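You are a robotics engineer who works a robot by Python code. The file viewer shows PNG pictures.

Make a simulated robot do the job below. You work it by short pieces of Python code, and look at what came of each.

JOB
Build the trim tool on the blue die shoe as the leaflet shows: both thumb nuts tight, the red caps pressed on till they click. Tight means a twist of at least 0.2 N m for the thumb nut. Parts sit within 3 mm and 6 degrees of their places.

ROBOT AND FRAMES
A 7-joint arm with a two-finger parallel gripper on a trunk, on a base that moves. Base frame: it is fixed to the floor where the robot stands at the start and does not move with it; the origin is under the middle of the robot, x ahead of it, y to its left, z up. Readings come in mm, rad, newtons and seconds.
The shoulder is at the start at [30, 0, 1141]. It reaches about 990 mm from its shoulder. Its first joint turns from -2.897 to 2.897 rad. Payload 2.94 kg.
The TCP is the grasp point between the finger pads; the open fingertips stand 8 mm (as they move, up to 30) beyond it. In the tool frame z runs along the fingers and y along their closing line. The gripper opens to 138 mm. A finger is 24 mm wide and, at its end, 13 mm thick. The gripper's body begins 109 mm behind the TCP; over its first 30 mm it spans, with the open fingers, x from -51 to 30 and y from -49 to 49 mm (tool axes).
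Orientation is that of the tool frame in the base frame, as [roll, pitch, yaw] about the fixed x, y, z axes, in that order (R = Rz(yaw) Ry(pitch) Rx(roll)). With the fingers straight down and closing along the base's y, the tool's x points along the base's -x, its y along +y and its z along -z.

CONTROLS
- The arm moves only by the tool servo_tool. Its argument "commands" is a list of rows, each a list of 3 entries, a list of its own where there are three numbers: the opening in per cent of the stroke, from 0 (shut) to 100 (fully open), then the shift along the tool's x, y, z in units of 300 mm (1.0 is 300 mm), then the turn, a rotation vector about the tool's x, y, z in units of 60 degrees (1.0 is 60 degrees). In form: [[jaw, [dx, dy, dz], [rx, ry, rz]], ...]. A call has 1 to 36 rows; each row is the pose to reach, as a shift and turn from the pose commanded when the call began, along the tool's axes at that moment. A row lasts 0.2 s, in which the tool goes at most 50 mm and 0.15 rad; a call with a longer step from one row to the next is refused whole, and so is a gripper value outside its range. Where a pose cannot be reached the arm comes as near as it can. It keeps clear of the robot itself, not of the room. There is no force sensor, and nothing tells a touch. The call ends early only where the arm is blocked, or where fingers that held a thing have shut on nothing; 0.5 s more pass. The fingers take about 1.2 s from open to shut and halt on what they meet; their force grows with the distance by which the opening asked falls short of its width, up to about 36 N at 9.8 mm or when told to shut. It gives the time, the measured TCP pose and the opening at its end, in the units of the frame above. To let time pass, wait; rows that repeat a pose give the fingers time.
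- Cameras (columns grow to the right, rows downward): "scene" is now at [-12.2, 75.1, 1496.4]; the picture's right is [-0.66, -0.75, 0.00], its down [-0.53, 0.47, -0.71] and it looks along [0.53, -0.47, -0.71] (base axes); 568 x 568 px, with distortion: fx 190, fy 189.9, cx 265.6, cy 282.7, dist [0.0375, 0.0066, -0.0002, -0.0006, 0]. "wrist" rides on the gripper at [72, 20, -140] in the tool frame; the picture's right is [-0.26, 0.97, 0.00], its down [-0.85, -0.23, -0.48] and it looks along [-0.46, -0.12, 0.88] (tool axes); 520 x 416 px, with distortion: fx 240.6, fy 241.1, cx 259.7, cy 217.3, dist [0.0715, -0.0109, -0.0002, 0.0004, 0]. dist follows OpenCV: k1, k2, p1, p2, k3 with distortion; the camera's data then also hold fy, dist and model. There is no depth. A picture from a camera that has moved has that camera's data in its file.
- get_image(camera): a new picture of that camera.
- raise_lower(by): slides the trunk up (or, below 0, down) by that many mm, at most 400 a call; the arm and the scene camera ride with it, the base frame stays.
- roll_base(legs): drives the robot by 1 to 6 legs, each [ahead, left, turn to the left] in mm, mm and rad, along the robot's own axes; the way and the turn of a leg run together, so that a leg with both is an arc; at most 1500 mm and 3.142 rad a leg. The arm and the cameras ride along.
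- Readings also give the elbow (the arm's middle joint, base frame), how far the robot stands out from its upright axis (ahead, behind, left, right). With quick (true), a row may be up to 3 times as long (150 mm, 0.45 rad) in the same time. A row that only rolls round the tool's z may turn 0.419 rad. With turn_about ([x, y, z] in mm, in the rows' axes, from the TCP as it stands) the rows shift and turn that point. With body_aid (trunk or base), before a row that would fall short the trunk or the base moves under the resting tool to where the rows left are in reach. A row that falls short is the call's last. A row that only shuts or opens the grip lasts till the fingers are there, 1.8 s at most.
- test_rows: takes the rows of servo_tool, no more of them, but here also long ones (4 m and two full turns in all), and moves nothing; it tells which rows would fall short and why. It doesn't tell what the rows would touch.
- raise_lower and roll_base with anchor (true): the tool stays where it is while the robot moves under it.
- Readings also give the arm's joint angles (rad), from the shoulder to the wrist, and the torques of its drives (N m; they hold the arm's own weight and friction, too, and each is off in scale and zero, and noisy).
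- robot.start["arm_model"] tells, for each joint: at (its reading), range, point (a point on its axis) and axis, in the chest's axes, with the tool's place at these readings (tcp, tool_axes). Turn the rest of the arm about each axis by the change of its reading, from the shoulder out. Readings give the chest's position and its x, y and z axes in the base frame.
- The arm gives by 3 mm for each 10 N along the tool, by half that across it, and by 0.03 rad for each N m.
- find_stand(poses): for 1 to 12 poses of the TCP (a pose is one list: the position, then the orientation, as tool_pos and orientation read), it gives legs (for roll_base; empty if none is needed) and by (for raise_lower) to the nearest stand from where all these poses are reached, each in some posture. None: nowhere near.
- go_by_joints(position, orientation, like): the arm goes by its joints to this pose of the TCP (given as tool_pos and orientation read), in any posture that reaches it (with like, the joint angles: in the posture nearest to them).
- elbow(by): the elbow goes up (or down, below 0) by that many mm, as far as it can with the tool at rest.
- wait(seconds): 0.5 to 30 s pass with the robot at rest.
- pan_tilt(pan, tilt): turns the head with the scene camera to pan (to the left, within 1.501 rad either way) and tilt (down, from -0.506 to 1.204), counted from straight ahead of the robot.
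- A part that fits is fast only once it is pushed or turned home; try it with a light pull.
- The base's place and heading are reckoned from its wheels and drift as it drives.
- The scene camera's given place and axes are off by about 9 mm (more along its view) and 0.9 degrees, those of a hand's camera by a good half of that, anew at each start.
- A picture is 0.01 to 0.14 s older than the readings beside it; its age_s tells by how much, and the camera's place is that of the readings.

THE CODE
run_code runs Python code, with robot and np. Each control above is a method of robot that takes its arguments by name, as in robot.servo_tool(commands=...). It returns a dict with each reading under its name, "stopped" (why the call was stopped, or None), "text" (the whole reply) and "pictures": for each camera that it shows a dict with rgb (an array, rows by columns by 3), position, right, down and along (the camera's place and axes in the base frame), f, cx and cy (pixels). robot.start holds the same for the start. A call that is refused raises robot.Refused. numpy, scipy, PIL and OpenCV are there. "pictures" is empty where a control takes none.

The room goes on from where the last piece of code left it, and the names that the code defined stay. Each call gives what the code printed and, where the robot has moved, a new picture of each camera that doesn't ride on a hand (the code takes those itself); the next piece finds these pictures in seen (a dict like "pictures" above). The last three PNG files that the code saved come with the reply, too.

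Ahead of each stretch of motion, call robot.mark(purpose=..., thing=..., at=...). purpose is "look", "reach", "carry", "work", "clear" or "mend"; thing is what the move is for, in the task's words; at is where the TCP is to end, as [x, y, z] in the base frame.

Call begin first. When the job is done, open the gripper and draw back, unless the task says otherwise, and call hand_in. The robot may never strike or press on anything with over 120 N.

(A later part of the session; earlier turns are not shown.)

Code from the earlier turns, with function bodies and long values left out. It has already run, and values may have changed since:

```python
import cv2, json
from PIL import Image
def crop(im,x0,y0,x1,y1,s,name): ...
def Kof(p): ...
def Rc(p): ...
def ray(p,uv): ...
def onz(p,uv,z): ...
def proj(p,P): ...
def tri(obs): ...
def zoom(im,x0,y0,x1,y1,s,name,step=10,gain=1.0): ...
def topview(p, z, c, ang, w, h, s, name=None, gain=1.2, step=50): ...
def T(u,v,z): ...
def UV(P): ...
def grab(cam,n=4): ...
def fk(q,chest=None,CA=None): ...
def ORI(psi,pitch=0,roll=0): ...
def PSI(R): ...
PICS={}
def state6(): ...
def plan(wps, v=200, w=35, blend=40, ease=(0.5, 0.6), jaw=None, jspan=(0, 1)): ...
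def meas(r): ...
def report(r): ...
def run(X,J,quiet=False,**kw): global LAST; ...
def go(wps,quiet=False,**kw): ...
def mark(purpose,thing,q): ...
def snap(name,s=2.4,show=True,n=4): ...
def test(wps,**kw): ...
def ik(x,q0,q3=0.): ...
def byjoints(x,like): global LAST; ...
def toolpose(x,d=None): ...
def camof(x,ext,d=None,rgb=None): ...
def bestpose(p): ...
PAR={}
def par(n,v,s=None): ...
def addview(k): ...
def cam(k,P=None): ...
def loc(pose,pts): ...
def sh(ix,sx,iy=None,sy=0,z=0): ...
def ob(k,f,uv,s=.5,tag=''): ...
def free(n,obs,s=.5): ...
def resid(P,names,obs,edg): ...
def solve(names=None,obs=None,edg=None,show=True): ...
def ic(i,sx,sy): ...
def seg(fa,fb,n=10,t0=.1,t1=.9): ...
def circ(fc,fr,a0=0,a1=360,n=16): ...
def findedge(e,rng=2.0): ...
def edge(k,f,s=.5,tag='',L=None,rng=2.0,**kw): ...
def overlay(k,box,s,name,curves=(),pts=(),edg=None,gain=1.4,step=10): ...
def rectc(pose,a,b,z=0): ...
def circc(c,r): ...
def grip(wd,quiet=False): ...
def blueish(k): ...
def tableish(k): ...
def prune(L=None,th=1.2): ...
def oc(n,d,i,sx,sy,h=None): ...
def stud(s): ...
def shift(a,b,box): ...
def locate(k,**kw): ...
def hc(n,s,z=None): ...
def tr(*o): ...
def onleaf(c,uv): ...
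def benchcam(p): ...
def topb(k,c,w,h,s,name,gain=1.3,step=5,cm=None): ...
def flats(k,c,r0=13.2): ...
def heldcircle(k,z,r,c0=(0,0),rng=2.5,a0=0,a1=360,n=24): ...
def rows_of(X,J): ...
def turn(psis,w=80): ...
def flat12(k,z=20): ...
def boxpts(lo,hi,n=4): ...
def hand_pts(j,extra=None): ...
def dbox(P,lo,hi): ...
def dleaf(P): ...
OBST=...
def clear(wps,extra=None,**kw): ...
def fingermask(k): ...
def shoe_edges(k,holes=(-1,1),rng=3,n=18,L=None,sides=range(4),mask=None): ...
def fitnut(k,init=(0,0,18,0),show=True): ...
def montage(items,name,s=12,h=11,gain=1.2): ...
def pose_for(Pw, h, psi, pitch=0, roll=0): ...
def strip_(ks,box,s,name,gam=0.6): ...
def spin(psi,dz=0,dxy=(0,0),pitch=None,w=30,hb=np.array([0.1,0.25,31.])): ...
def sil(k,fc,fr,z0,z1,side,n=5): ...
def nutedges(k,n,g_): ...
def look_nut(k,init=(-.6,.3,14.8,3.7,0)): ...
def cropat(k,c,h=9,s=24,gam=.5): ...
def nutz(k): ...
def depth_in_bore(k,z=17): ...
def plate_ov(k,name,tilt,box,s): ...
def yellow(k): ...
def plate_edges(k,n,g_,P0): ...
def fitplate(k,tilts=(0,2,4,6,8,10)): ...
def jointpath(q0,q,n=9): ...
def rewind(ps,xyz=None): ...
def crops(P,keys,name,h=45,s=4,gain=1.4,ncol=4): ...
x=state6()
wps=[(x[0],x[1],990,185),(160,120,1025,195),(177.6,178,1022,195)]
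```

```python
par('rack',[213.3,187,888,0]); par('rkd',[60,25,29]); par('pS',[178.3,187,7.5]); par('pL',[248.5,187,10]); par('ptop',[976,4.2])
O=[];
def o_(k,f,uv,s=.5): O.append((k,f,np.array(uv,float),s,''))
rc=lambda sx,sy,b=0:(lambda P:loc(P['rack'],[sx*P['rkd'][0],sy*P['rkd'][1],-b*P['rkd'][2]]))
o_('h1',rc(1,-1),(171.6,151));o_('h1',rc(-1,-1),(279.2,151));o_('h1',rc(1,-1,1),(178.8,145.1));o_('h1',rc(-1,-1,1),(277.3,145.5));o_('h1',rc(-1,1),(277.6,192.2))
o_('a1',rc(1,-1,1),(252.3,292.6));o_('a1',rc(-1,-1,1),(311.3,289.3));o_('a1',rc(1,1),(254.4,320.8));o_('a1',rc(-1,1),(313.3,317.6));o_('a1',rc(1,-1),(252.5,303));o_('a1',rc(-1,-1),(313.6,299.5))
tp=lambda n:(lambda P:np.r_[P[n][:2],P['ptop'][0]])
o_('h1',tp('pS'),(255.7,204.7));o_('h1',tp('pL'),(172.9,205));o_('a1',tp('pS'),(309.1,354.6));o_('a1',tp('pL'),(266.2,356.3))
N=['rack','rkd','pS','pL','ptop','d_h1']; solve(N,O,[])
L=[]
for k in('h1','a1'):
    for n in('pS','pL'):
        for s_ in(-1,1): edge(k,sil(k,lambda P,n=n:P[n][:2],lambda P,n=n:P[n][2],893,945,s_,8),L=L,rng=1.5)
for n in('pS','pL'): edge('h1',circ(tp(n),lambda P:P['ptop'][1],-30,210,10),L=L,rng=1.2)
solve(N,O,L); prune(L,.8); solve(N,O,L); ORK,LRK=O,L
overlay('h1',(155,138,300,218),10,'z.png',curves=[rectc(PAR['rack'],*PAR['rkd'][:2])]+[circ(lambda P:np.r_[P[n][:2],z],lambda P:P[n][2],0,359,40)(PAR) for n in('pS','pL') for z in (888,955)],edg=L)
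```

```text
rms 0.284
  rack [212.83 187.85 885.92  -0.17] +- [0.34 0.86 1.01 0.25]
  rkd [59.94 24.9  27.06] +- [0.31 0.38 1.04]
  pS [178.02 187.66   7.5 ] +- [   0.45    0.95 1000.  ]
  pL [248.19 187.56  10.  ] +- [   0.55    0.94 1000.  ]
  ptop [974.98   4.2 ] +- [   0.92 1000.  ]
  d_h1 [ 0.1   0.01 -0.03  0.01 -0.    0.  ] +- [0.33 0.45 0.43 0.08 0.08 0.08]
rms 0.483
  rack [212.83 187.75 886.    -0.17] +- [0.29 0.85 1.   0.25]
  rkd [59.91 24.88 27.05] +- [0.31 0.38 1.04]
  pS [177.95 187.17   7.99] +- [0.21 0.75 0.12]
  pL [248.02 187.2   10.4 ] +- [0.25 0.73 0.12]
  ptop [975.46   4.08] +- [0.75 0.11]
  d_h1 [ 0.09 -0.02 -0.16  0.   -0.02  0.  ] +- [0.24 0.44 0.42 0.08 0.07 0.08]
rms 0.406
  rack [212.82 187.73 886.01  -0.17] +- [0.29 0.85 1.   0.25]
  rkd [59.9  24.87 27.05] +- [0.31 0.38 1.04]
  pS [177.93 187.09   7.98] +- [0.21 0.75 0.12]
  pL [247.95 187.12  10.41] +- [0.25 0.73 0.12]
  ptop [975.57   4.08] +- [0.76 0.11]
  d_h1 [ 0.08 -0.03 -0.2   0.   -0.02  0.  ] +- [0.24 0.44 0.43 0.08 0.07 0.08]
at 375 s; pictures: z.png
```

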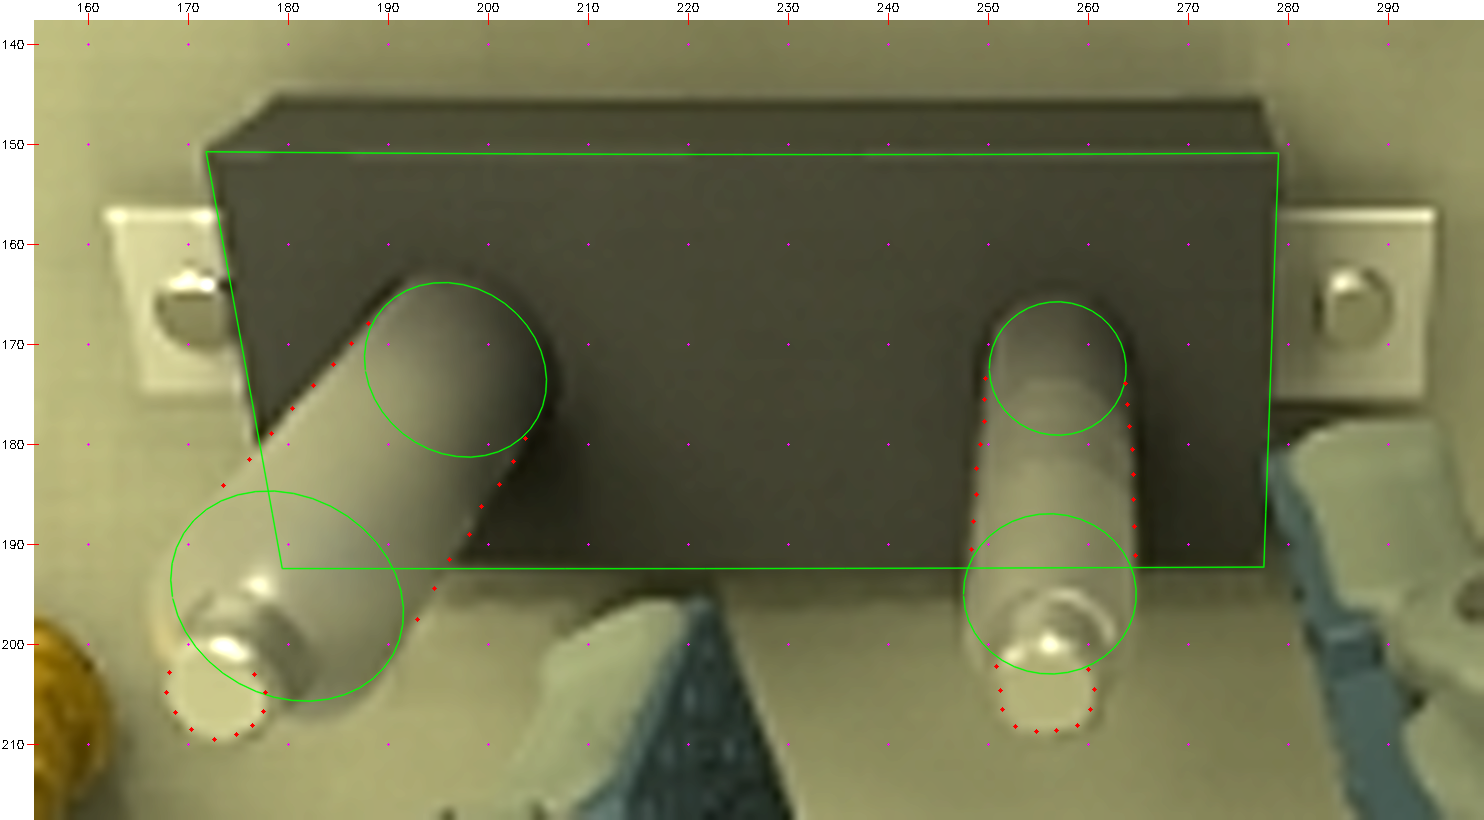

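```python
r=go([(177.5,186.8,1004,195),(177.5,186.8,954,195)],v=90,blend=12,jaw=34)
snap('h2'); addview('h2'); print(PICS['h2']['x'])
```

```text
t 376.2 stopped None jaw 34.4 
 cmd  [177.5 186.8 954.  195.    0.    0. ] 
 meas [177.49 186.32 953.5  194.71  -0.29  -0.15] 
 fk   [176.28 187.35 953.42 194.82  -0.2   -0.09] 
 q [0.309, 0.522, 0.264, 1.81, -0.176, 0.836, -0.223] tau [0.19, -24.1, 1.7, -5.34, 0.02, 0.05, 0.11] 
 chest [70.9, -359.0, 1140.6] elbow [ 184.01  -93.6  1435.2 ]
[177.49 186.89 953.45 194.74  -0.25  -0.12]
at 376 s; pictures: scene, w_h2.png
```

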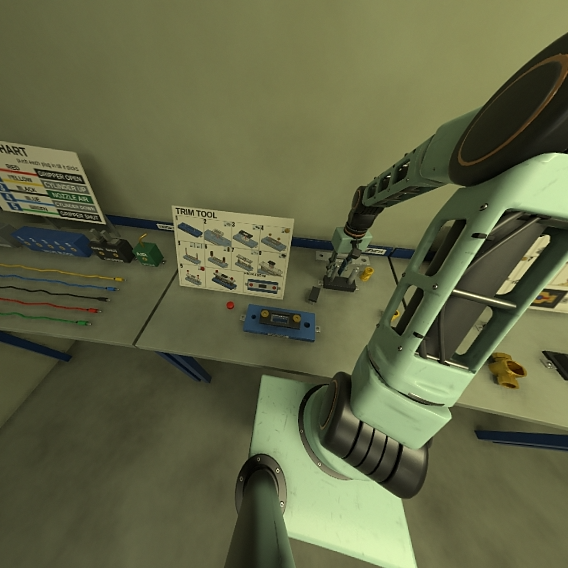

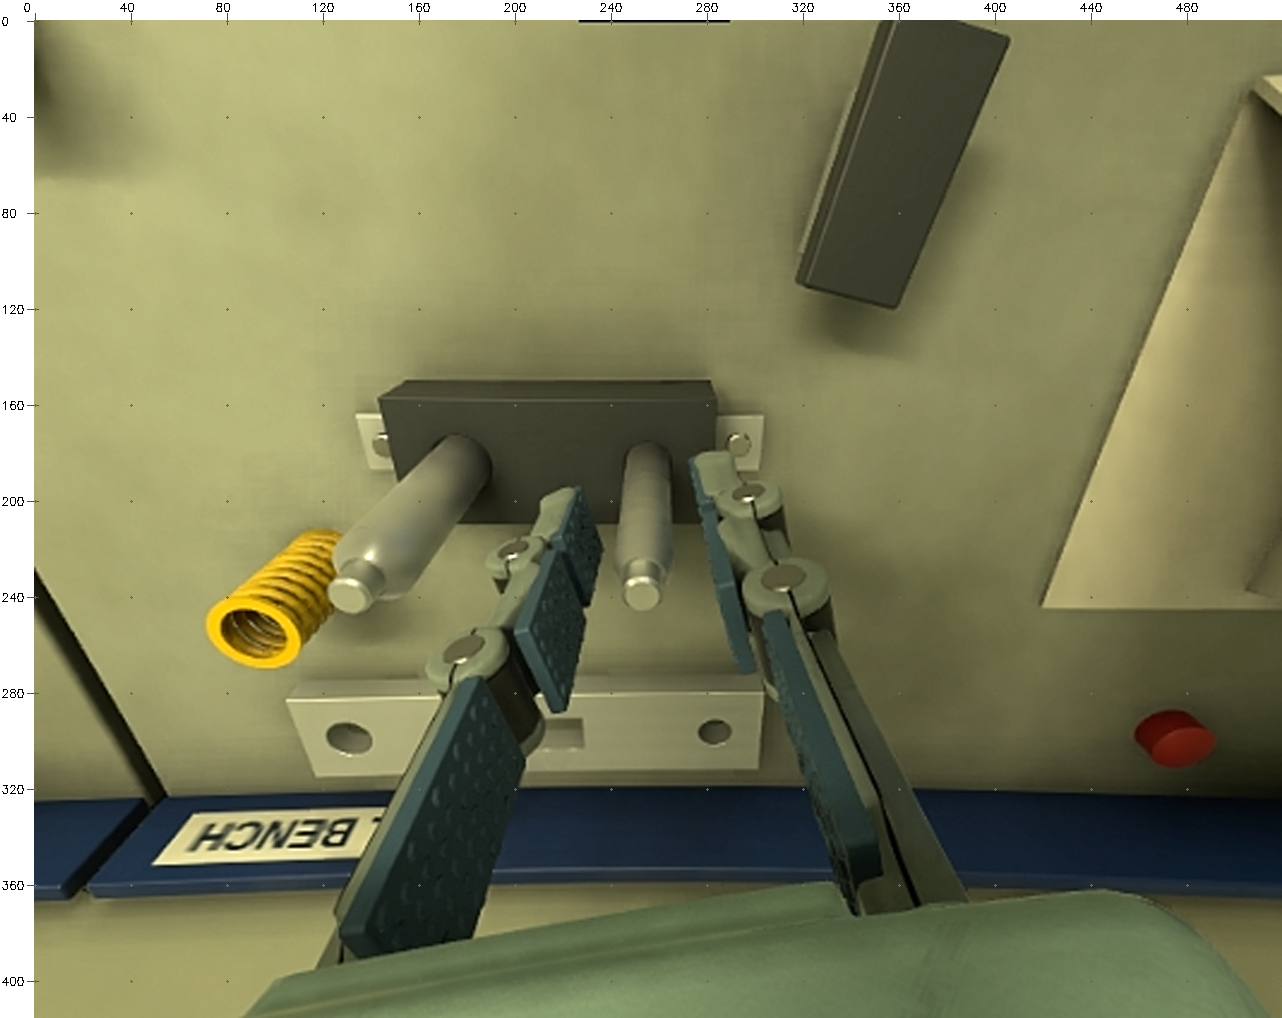

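```python
def rack_edges(k,L,rng=1.5):
    edge(k,seg(rc(1,-1,1),rc(-1,-1,1),10),L=L,rng=rng); edge(k,seg(rc(1,-1),rc(1,1),4,.15,.5),L=L,rng=rng); edge(k,seg(rc(-1,-1),rc(-1,1),4,.08,.28),L=L,rng=rng)
    edge(k,seg(rc(1,1),rc(-1,1),4,.25,.4),L=L,rng=rng); edge(k,seg(rc(1,1),rc(-1,1),2,.65,.68),L=L,rng=rng)
L=list(LRK); k='h2'; rack_edges(k,L); rack_edges('h1',L)
for n in('pS','pL'):
    for s_ in(-1,1): edge(k,sil(k,lambda P,n=n:P[n][:2],lambda P,n=n:P[n][2],893,950,s_,8),L=L,rng=1.5)
    edge(k,circ(tp(n),lambda P:P['ptop'][1],-30,210,10),L=L,rng=1.2)
N=['rack','rkd','pS','pL','ptop','d_h1','d_h2']; solve(N,ORK,L,show=False); prune(L,.8); solve(N,ORK,L); LRK=L
p,R=toolpose(PICS[k]['x'],PAR['d_'+k]); print(p,'in hand top',R.T@(tp('pS')(PAR)-p),'bottom',R.T@(np.r_[PAR['pS'][:2],862]-p))
overlay('h2',(115,140,305,255),8,'z.png',curves=[rectc(PAR['rack'],*PAR['rkd'][:2])]+[circ(lambda P:np.r_[P[n][:2],z],lambda P:P[n][2],0,359,40)(PAR) for n in('pS','pL') for z in (886,958)],edg=L)
zoom(PICS['g0']['rgb'],210,120,262,168,16,'z1.png',10,2.0);zoom(PICS['g6']['rgb'],415,130,467,178,16,'z2.png',10,2.5)
```

```text
rms 0.428
  rack [212.75 187.   886.71  -0.18] +- [0.24 0.58 0.8  0.16]
  rkd [59.93 24.92 27.69] +- [0.24 0.18 1.  ]
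  pS [177.88 186.76   7.98] +- [0.2 0.6 0.1]
  pL [247.71 186.74  10.48] +- [0.25 0.57 0.09]
  ptop [975.95   4.13] +- [0.64 0.1 ]
  d_h1 [ 0.02 -0.18 -0.22 -0.08 -0.    0.01] +- [0.23 0.36 0.4  0.09 0.07 0.08]
  d_h2 [ 1.02  0.24  0.    0.06 -0.02 -0.01] +- [0.25 0.36 0.34 0.08 0.07 0.08]
[178.52 187.12 953.46] in hand top [  0.27   0.74 -22.49] bottom [-0.11  0.58 91.46]
at 376 s; pictures: z.png, z1.png, z2.png
```

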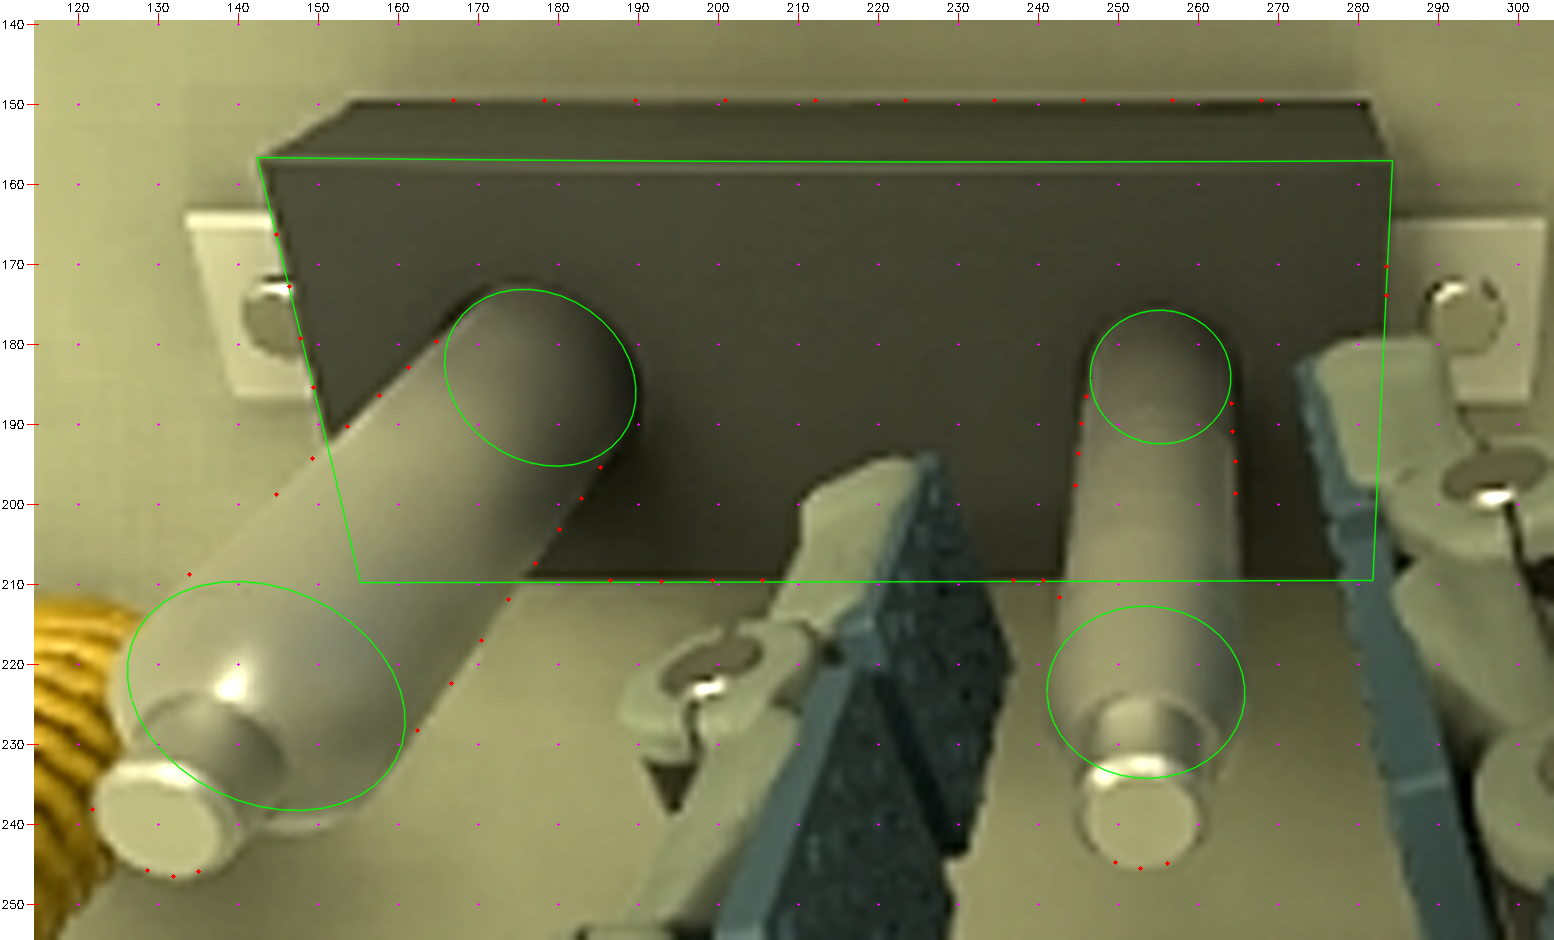

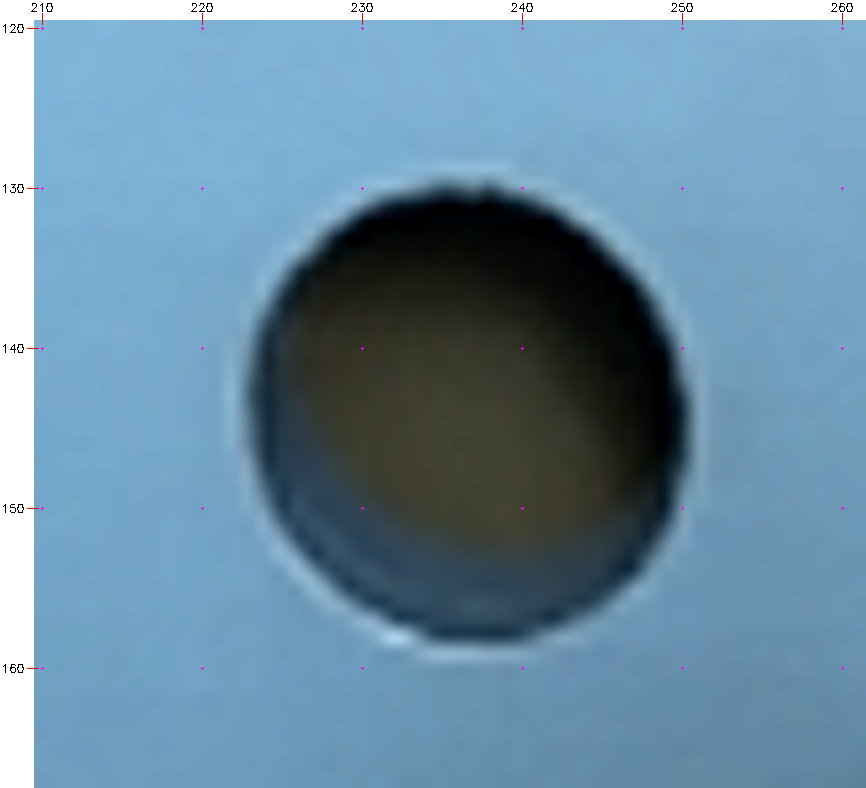

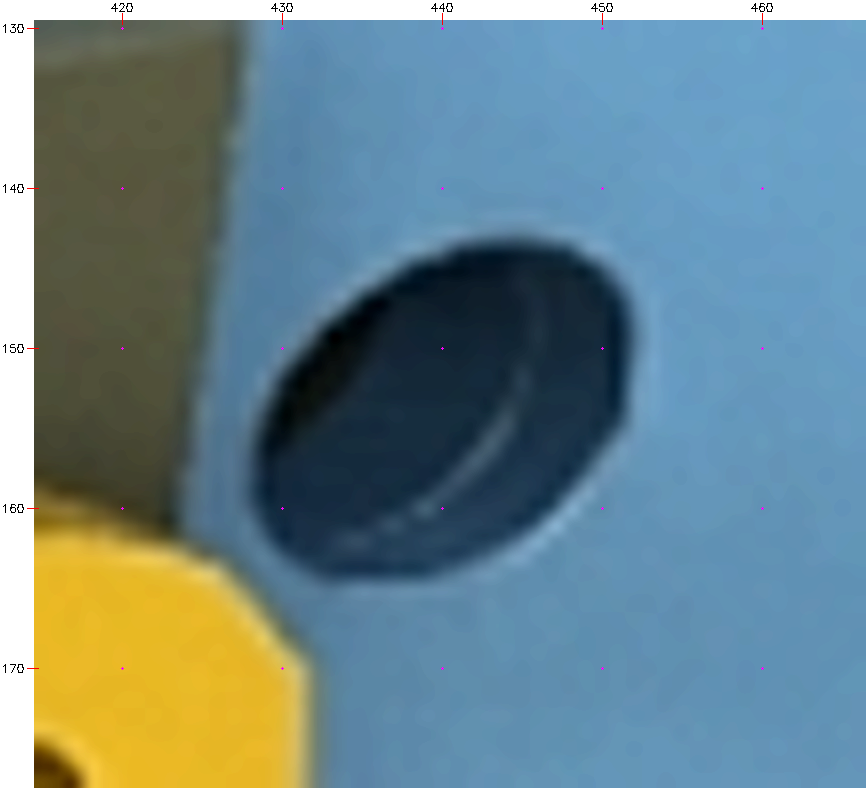

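```python
hL=sh(4,-1)(PAR); hR=sh(4,1)(PAR); print(hL,hR)
r=grip(0,quiet=True); print(r['gripper_width']); snap('h3',show=False)
assert 12<r['gripper_width']<18
mark('carry','thin guide pillar',(hL[0],hL[1],954))
OBST.pop('pilS')
x=state6()
wps=[(x[0],x[1],1035,195),(30,30,1040,195),(hL[0],hL[1]-.6,1030,195),(hL[0],hL[1]-.6,983,195)]
kw=dict(blend=[40,60,30],v=170,ease=(.9,.7))
t=test(wps,**kw); clear(wps,extra=boxpts((-8,-8,30),(8,8,95)),**kw)
assert 'every' in t['text']
r=go(wps,**kw); snap('h4'); locate('h4')
```

```text
[-102.05  -22.36  880.64] [ 86.24 -22.92 880.64]
16.0
18 every row is in reach 
clearance {'pilL': (24, [178.0, 187.0, 954.0, 195.0]), 'punch': (37, [139.0, 146.0, 1036.0, 195.0]), 'rack': (0, [178.0, 187.0, 954.0, 195.0]), 'tool': (10, [-98.0, -21.0, 1016.0, 195.0])}
t 380.9 stopped None jaw 16.0 
 cmd  [-102.05  -22.96  983.    195.      0.      0.  ] 
 meas [-101.05  -21.94  982.5   195.35   -0.23   -0.09] 
 fk   [-103.13  -21.25  982.69  195.36   -0.08   -0.11] 
 q [-0.154, 0.199, 0.59, 2.232, -0.159, 0.75, 0.579] tau [0.52, -15.6, 1.43, -5.44, 0.15, 0.05, 0.06] 
 chest [71.0, -358.9, 1140.6] elbow [  93.38 -201.95 1488.2 ]
h4 n 46 tool [-101.6   -22.14  982.97] [195.24  -0.19  -0.06] d [-0.13 -0.09  0.22 -0.02 -0.01 -0.03] true-cmd [ 0.45  0.82 -0.03]
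at 381 s; pictures: scene, w_h4.png
```

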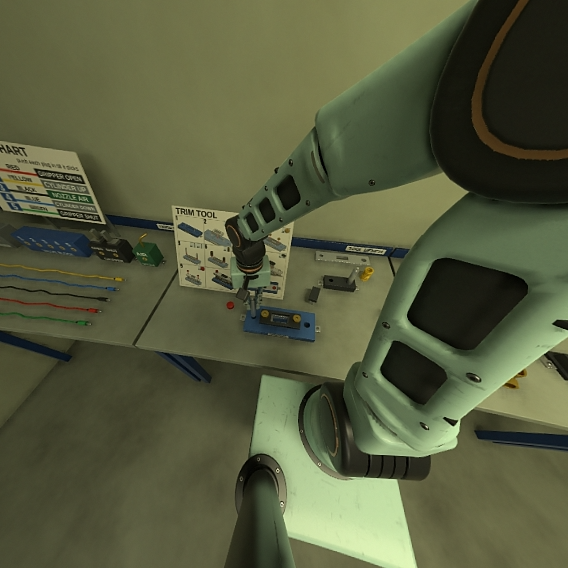

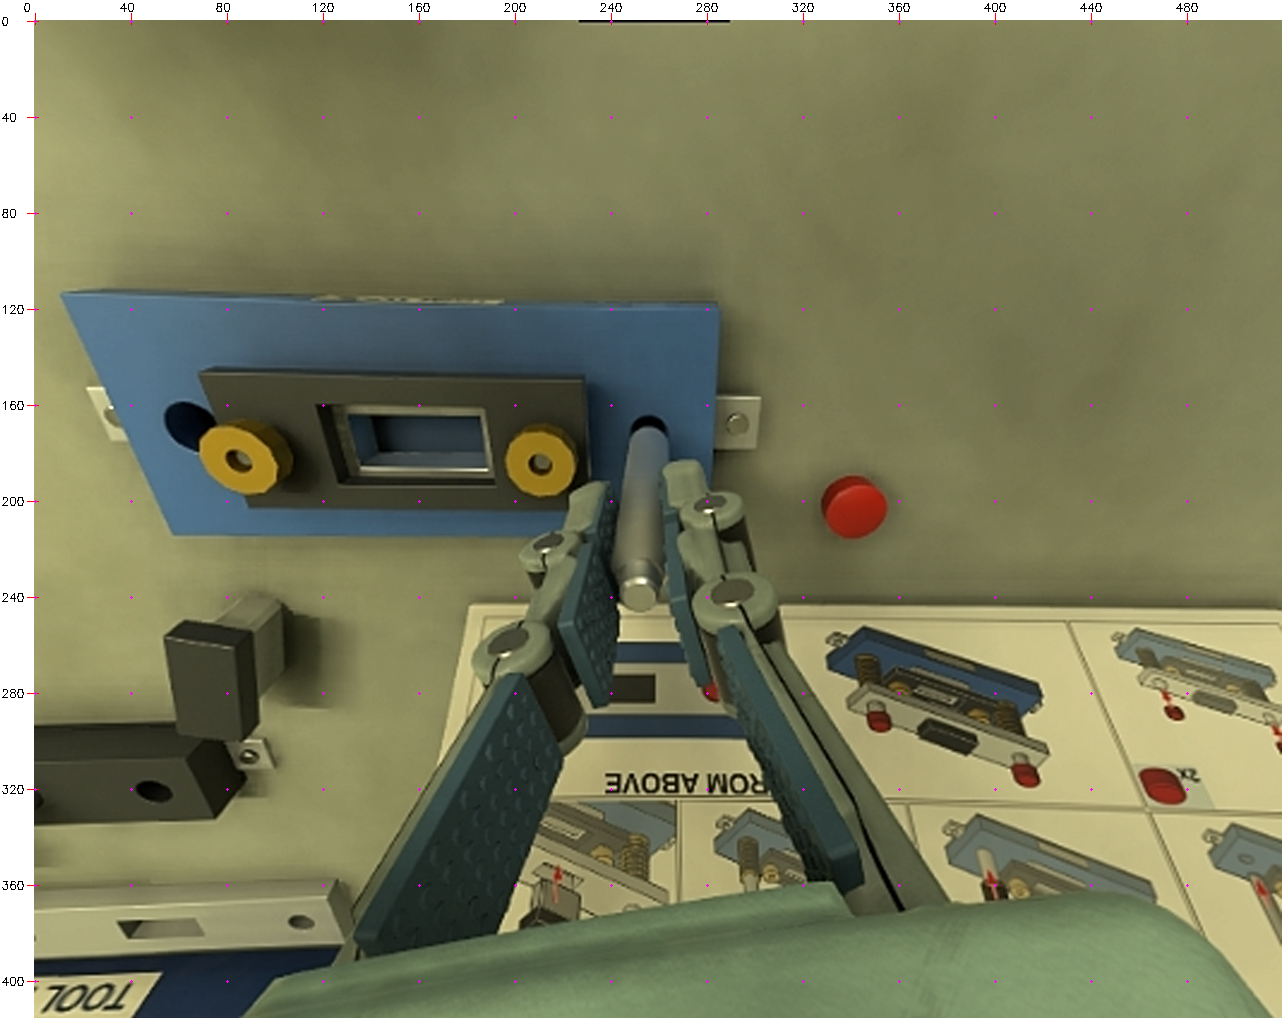

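```python
for k in('h2','h3','h4'): print(k,heldcircle(k,-22.5,4.6,(0.2,.3),rng=1.5,a0=100,a1=290,n=14))
def side(keys,box,s,name,gain=1.5):
    ims=[]
    for k in keys: zoom(PICS[k]['rgb'],*box,s,name,10,gain); ims.append(np.array(Image.open(name)))
    Image.fromarray(np.hstack(ims)).save(name)
side(['h2','h3','h4'],(235,158,275,250),12,'z.png')
p,R=toolpose(PICS['h4']['x'],PAR['d_h4']); print('hole in hand',R.T@(hL-p))
for z in(86,88,90,92,94): 
    c,n=heldcircle('h4',z,7.9,(-.2+(z-90)*.3,.2),rng=1.5,a0=-75,a1=110,n=16); print(z,c,n)
```

```text
h2 (array([-0.24,  0.72,  3.91]), 14)
h3 (array([ 0.54, -0.15,  4.33]), 14)
h4 (array([-0.3 , -0.3 ,  4.28]), 13)
hole in hand [ -0.25   0.39 102.33]
86 [0.45 0.76 7.85] 16
88 [-0.14  0.53  7.9 ] 16
90 [-0.83  0.32  7.98] 16
92 [-1.48  0.09  8.05] 16
94 [3.27 1.32 7.36] 14
at 381 s; pictures: z.png
```

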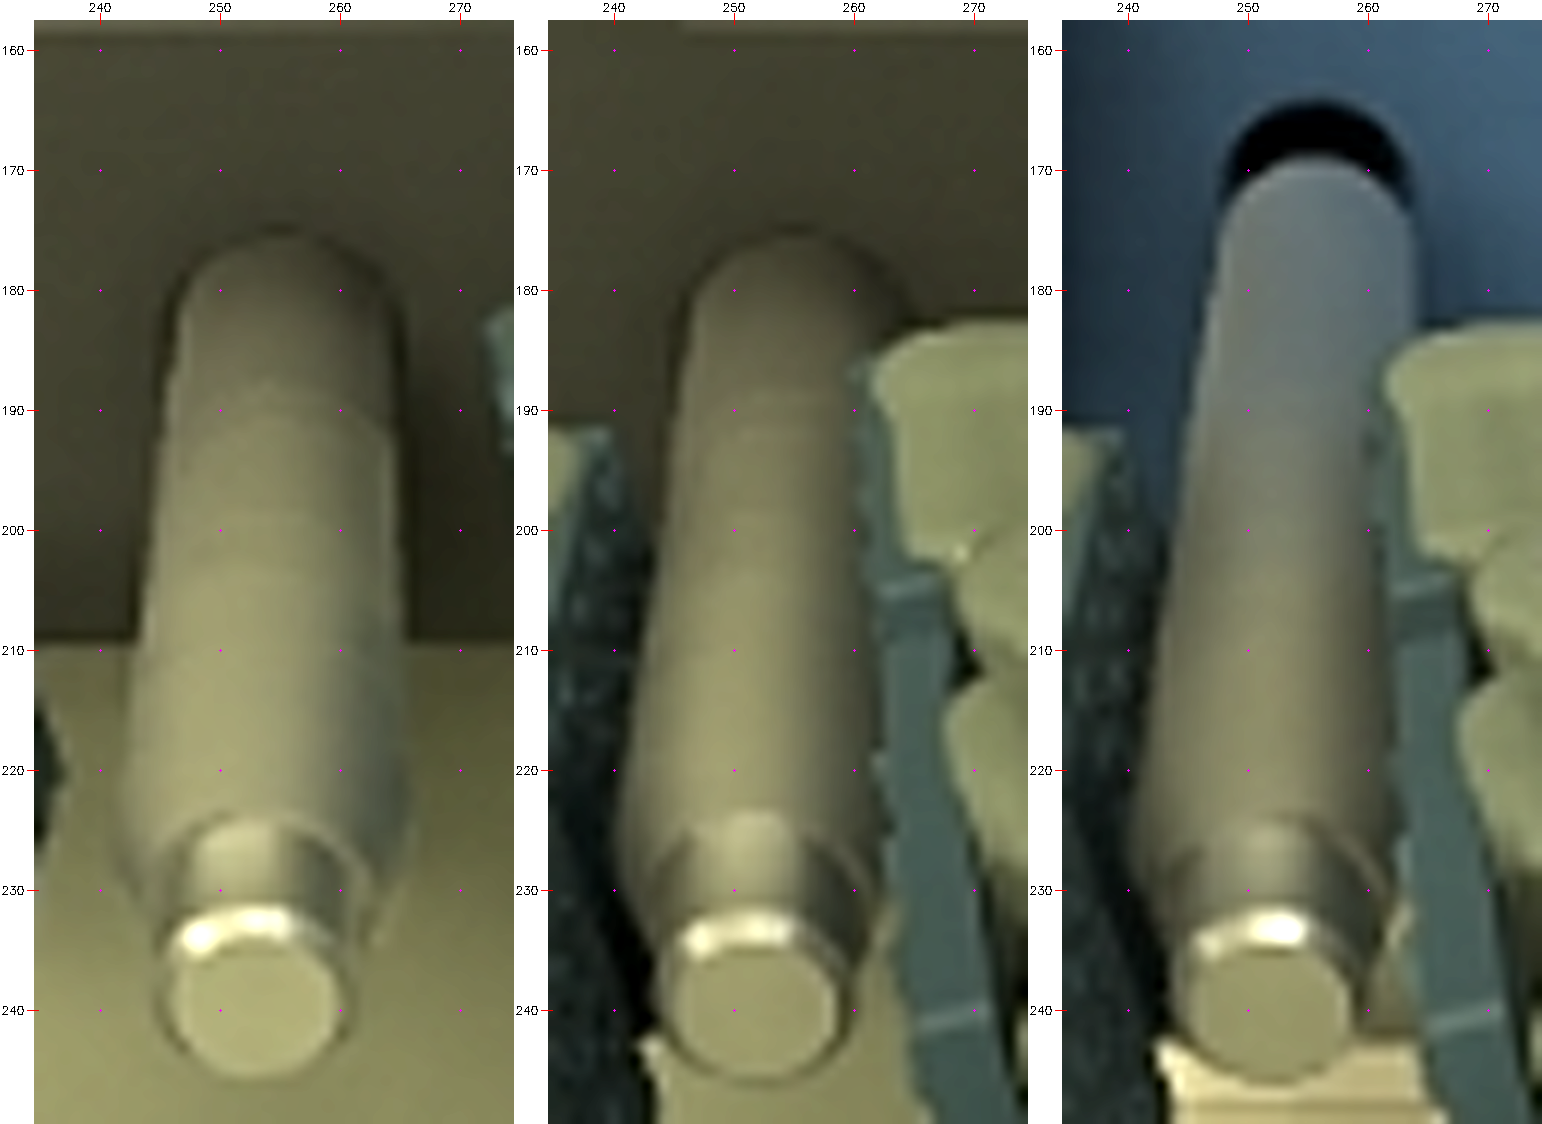

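```python
x=state6()
r=go([(x[0],x[1],952,195)],v=25,ease=(.3,.5)); print(r['chest axes'][2])
snap('h5',show=False); locate('h5'); side(['h4','h5'],(235,158,275,250),12,'z.png')
```

```text
t 382.9 stopped None jaw 16.0 
 cmd  [-102.05  -22.96  952.    195.      0.      0.  ] 
 meas [-100.24  -22.66  952.6   195.35   -0.23   -0.03] 
 fk   [-102.34  -21.52  952.65  195.19   -0.2    -0.04] 
 q [-0.19, 0.272, 0.559, 2.258, -0.229, 0.667, 0.644] tau [-0.16, -13.7, 1.38, -4.62, -0.05, -0.13, 0.1] 
 chest [70.8, -359.0, 1140.7] elbow [  85.82 -173.33 1481.8 ]
[-0.0001, 0.0, 1.0]
h5 n 38 tool [-101.62  -22.43  952.63] [195.29  -0.23   0.01] d [-0.6  -0.37  0.1  -0.01 -0.02  0.03] true-cmd [0.43 0.53 0.63]
at 383 s; pictures: scene, z.png
```

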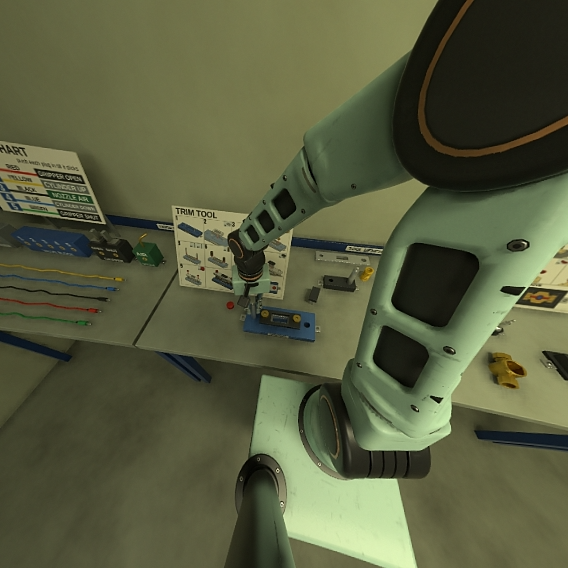

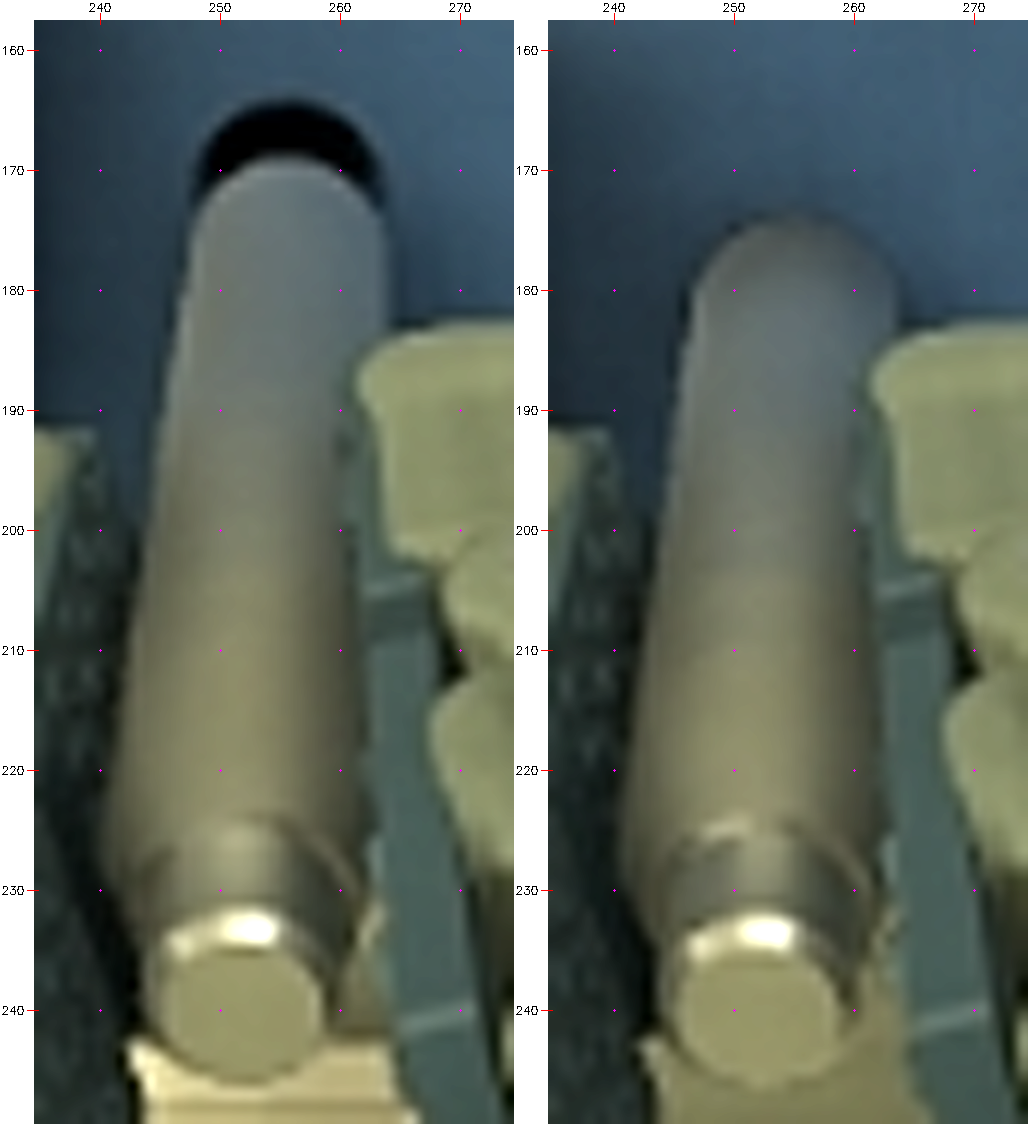

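```python
x=state6(); mark('work','thin guide pillar',(x[0],x[1],949))
r=go([(x[0],x[1],949,195)],v=15,ease=(.2,.2)); print(r['chest axes'][2])
snap('h6',show=False); locate('h6'); side(['h4','h5','h6'],(235,215,275,250),12,'z.png')
```

```text
t 383.5 stopped None jaw 16.0 
 cmd  [-102.05  -22.96  949.    195.      0.      0.  ] 
 meas [-100.53  -22.73  952.5   195.24   -0.11   -0.03] 
 fk   [-102.73  -21.94  952.26  195.22   -0.13   -0.01] 
 q [-0.194, 0.274, 0.557, 2.258, -0.232, 0.665, 0.648] tau [-0.19, -10.92, 1.3, -3.51, -0.11, -0.24, 0.1] 
 chest [70.4, -359.1, 1140.8] elbow [  85.82 -173.33 1481.8 ]
[-0.0005, -0.0002, 1.0]
h6 n 39 tool [-101.69  -22.45  952.62] [195.25  -0.15   0.04] d [-0.35 -0.18  0.26 -0.01 -0.03  0.03] true-cmd [0.36 0.51 3.62]
at 384 s; pictures: scene, z.png
```

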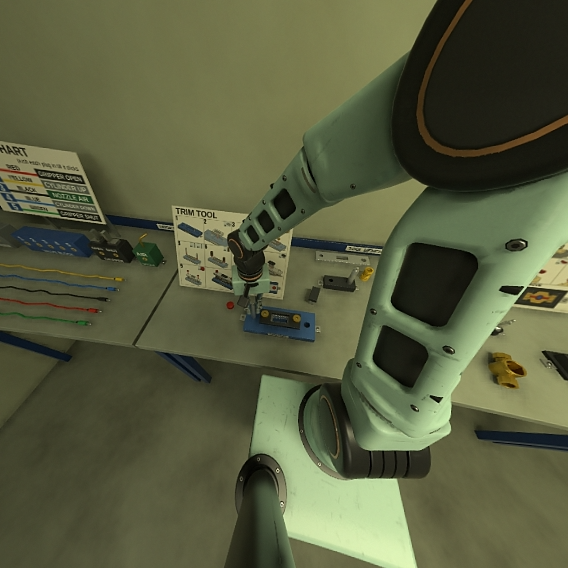

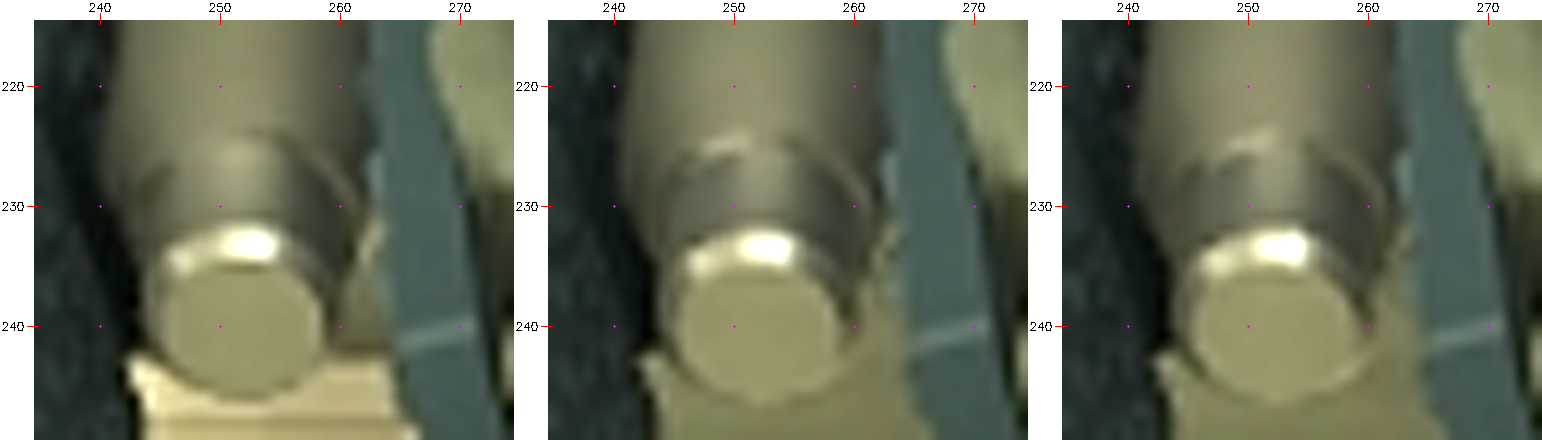

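```python
x=state6(); mark('clear','thin guide pillar',(x[0],x[1],1020))
run(np.array([[x[0],x[1],953,195,0,0]]),np.array([0.]),quiet=True); grip(32,quiet=True)
mark('reach','thick guide pillar',(247.7,186.7,954))
wps=[(x[0],x[1],1040,195),(40,20,1045,195),(246.7,186.5,1040,195),(246.7,186.5,954,195)]
kw=dict(blend=[32,70,30],v=190,ease=(.6,1.0),jaw=38,jspan=(.2,.6))
t=test(wps,**kw); clear(wps,**kw); assert 'every' in t['text']
r=go(wps,**kw); snap('i1'); addview('i1')
k='i1'; L=[]; n='pL'
for s_ in(-1,1): edge(k,sil(k,lambda P,n=n:P[n][:2],lambda P,n=n:P[n][2],893,950,s_,8),L=L,rng=2.5)
edge(k,circ(tp(n),lambda P:P['ptop'][1],-30,210,10),L=L,rng=2); edge(k,seg(rc(1,-1,1),rc(-1,-1,1),10),L=L,rng=2.5)
solve(['d_i1'],[],L,show=False); prune(L,.8); solve(['d_i1'],[],L)
p,R=toolpose(PICS[k]['x'],PAR['d_'+k]); print(p,'in hand top',R.T@(tp(n)(PAR)-p),'bottom',R.T@(np.r_[PAR[n][:2],862]-p))
```

```text
19 every row is in reach 
clearance {'pilL': (0, [247.0, 186.0, 1005.0, 195.0]), 'sprB': (35, [247.0, 186.0, 954.0, 195.0]), 'rack': (36, [247.0, 186.0, 954.0, 195.0]), 'tool': (6, [-102.0, -23.0, 953.0, 195.0])}
t 389.1 stopped None jaw 37.8 
 cmd  [246.7 186.5 954.  195.    0.    0. ] 
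 meas [247.44 186.6  953.2  195.18   0.    -0.02] 
 fk   [246.59 187.37 953.52 195.29  -0.04  -0.03] 
 q [0.398, 0.543, 0.201, 1.765, -0.138, 0.848, -0.405] tau [-0.31, -23.92, 1.5, -6.17, -0.01, 0.07, 0.12] 
 chest [70.8, -359.0, 1141.0] elbow [ 204.2   -95.61 1432.8 ]
rms 0.498
  d_i1 [ 0.83 -0.09  0.04  0.02  0.02 -0.01] +- [0.09 0.19 0.33 0.07 0.07 0.08]
[248.2  186.77 953.58] in hand top [ -0.1    0.5  -22.37] bottom [-0.14  0.43 91.58]
at 389 s; pictures: scene, w_i1.png
```

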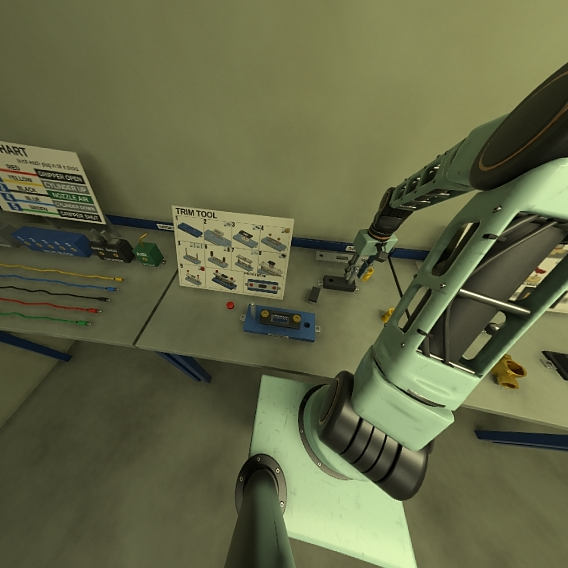

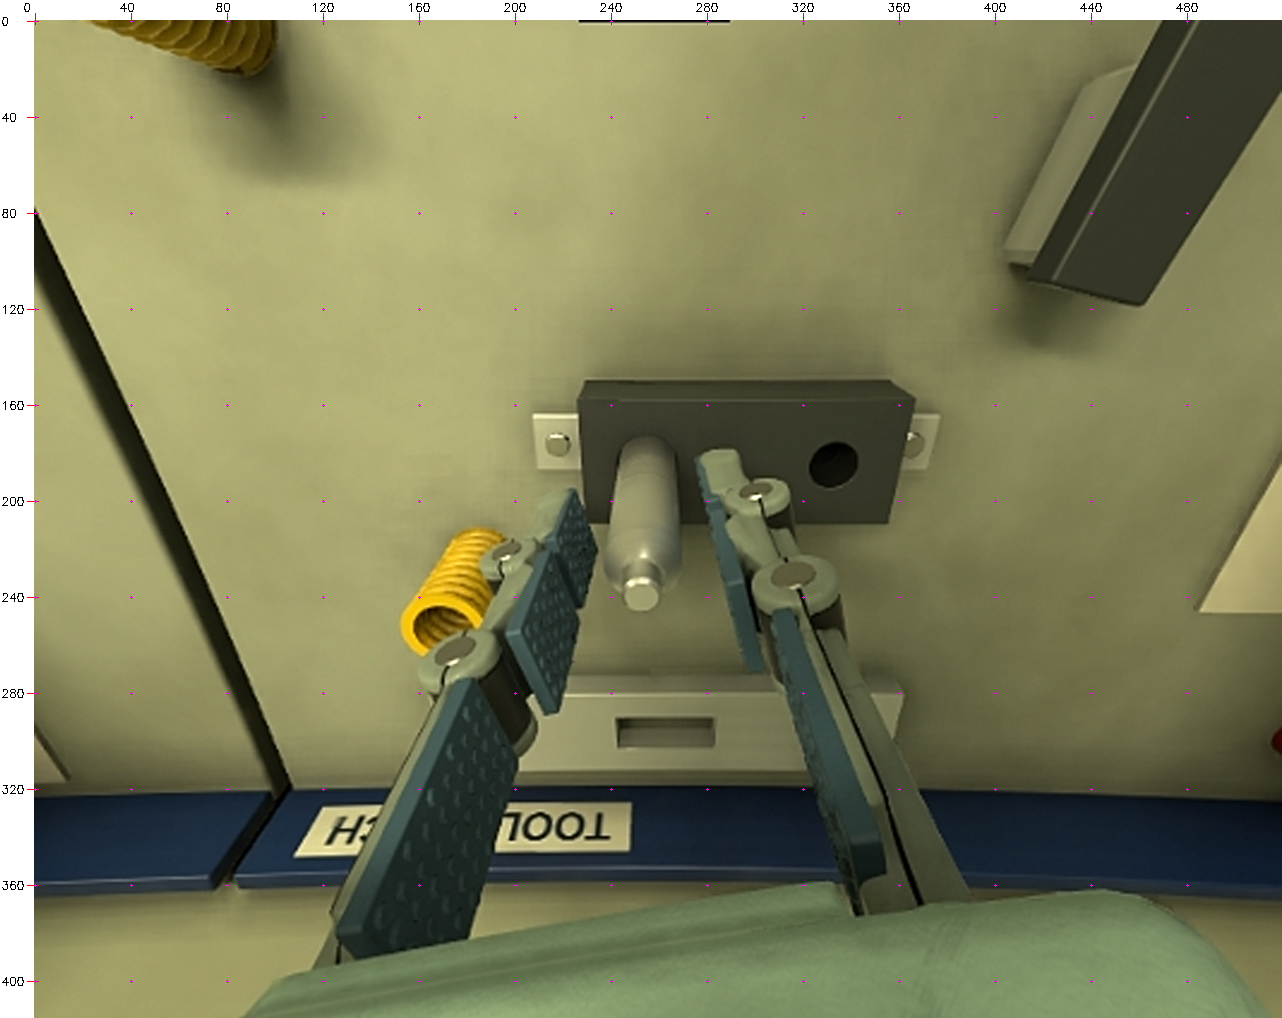

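```python
r=grip(0,quiet=True); print(r['gripper_width']); snap('i2',show=False)
assert 17<r['gripper_width']<23
mark('carry','thick guide pillar',(hR[0],hR[1],953))
OBST.pop('pilL'); OBST['pilLeft']=lambda P:dbox(P,(-110,-31,860),(-94,-14,976))
x=state6()
wps=[(x[0],x[1],1030,195),(hR[0]-.2,hR[1]-.5,1030,195),(hR[0]-.2,hR[1]-.5,983,195)]
kw=dict(blend=[40,35],v=160,ease=(.9,.7))
t=test(wps,**kw); clear(wps,extra=boxpts((-11,-11,30),(11,11,95)),**kw)
assert 'every' in t['text']
r=go(wps,**kw); snap('i3'); p,R=locate('i3'); print('hole in hand',R.T@(hR-p))
print(heldcircle('i3',88,10.4,(-.2,.3),rng=1.5,a0=-75,a1=90,n=16)); side(['i1','i2','i3'],(233,158,275,250),12,'z.png')
```

```text
20.8
16 every row is in reach 
clearance {'punch': (31, [149.0, 58.0, 1030.0, 195.0]), 'sprB': (43, [247.0, 186.0, 954.0, 195.0]), 'rack': (0, [247.0, 186.0, 954.0, 195.0]), 'tool': (11, [86.0, -23.0, 983.0, 195.0])}
t 394.1 stopped None jaw 20.8 
 cmd  [ 86.04 -23.42 983.   195.     0.     0.  ] 
 meas [ 85.93 -23.01 982.9  195.18  -0.11  -0.09] 
 fk   [ 84.72 -23.15 983.08 195.17  -0.1   -0.09] 
 q [-0.26, -0.03, -0.108, 2.475, -0.003, 0.698, -0.115] tau [0.29, -12.28, 1.08, -5.65, 0.04, 0.06, 0.11] 
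 chest [71.0, -359.0, 1140.9] elbow [ 123.86 -273.85 1503.7 ]
i3 n 41 tool [ 86.15 -23.63 983.33] [195.19  -0.14  -0.08] d [ 0.35 -0.45  0.14 -0.04  0.01  0.02] true-cmd [ 0.11 -0.21  0.33]
hole in hand [ -0.91  -0.42 102.7 ]
(array([ 0.21, -0.52, 10.39]), 16)
at 394 s; pictures: scene, w_i3.png, z.png
```

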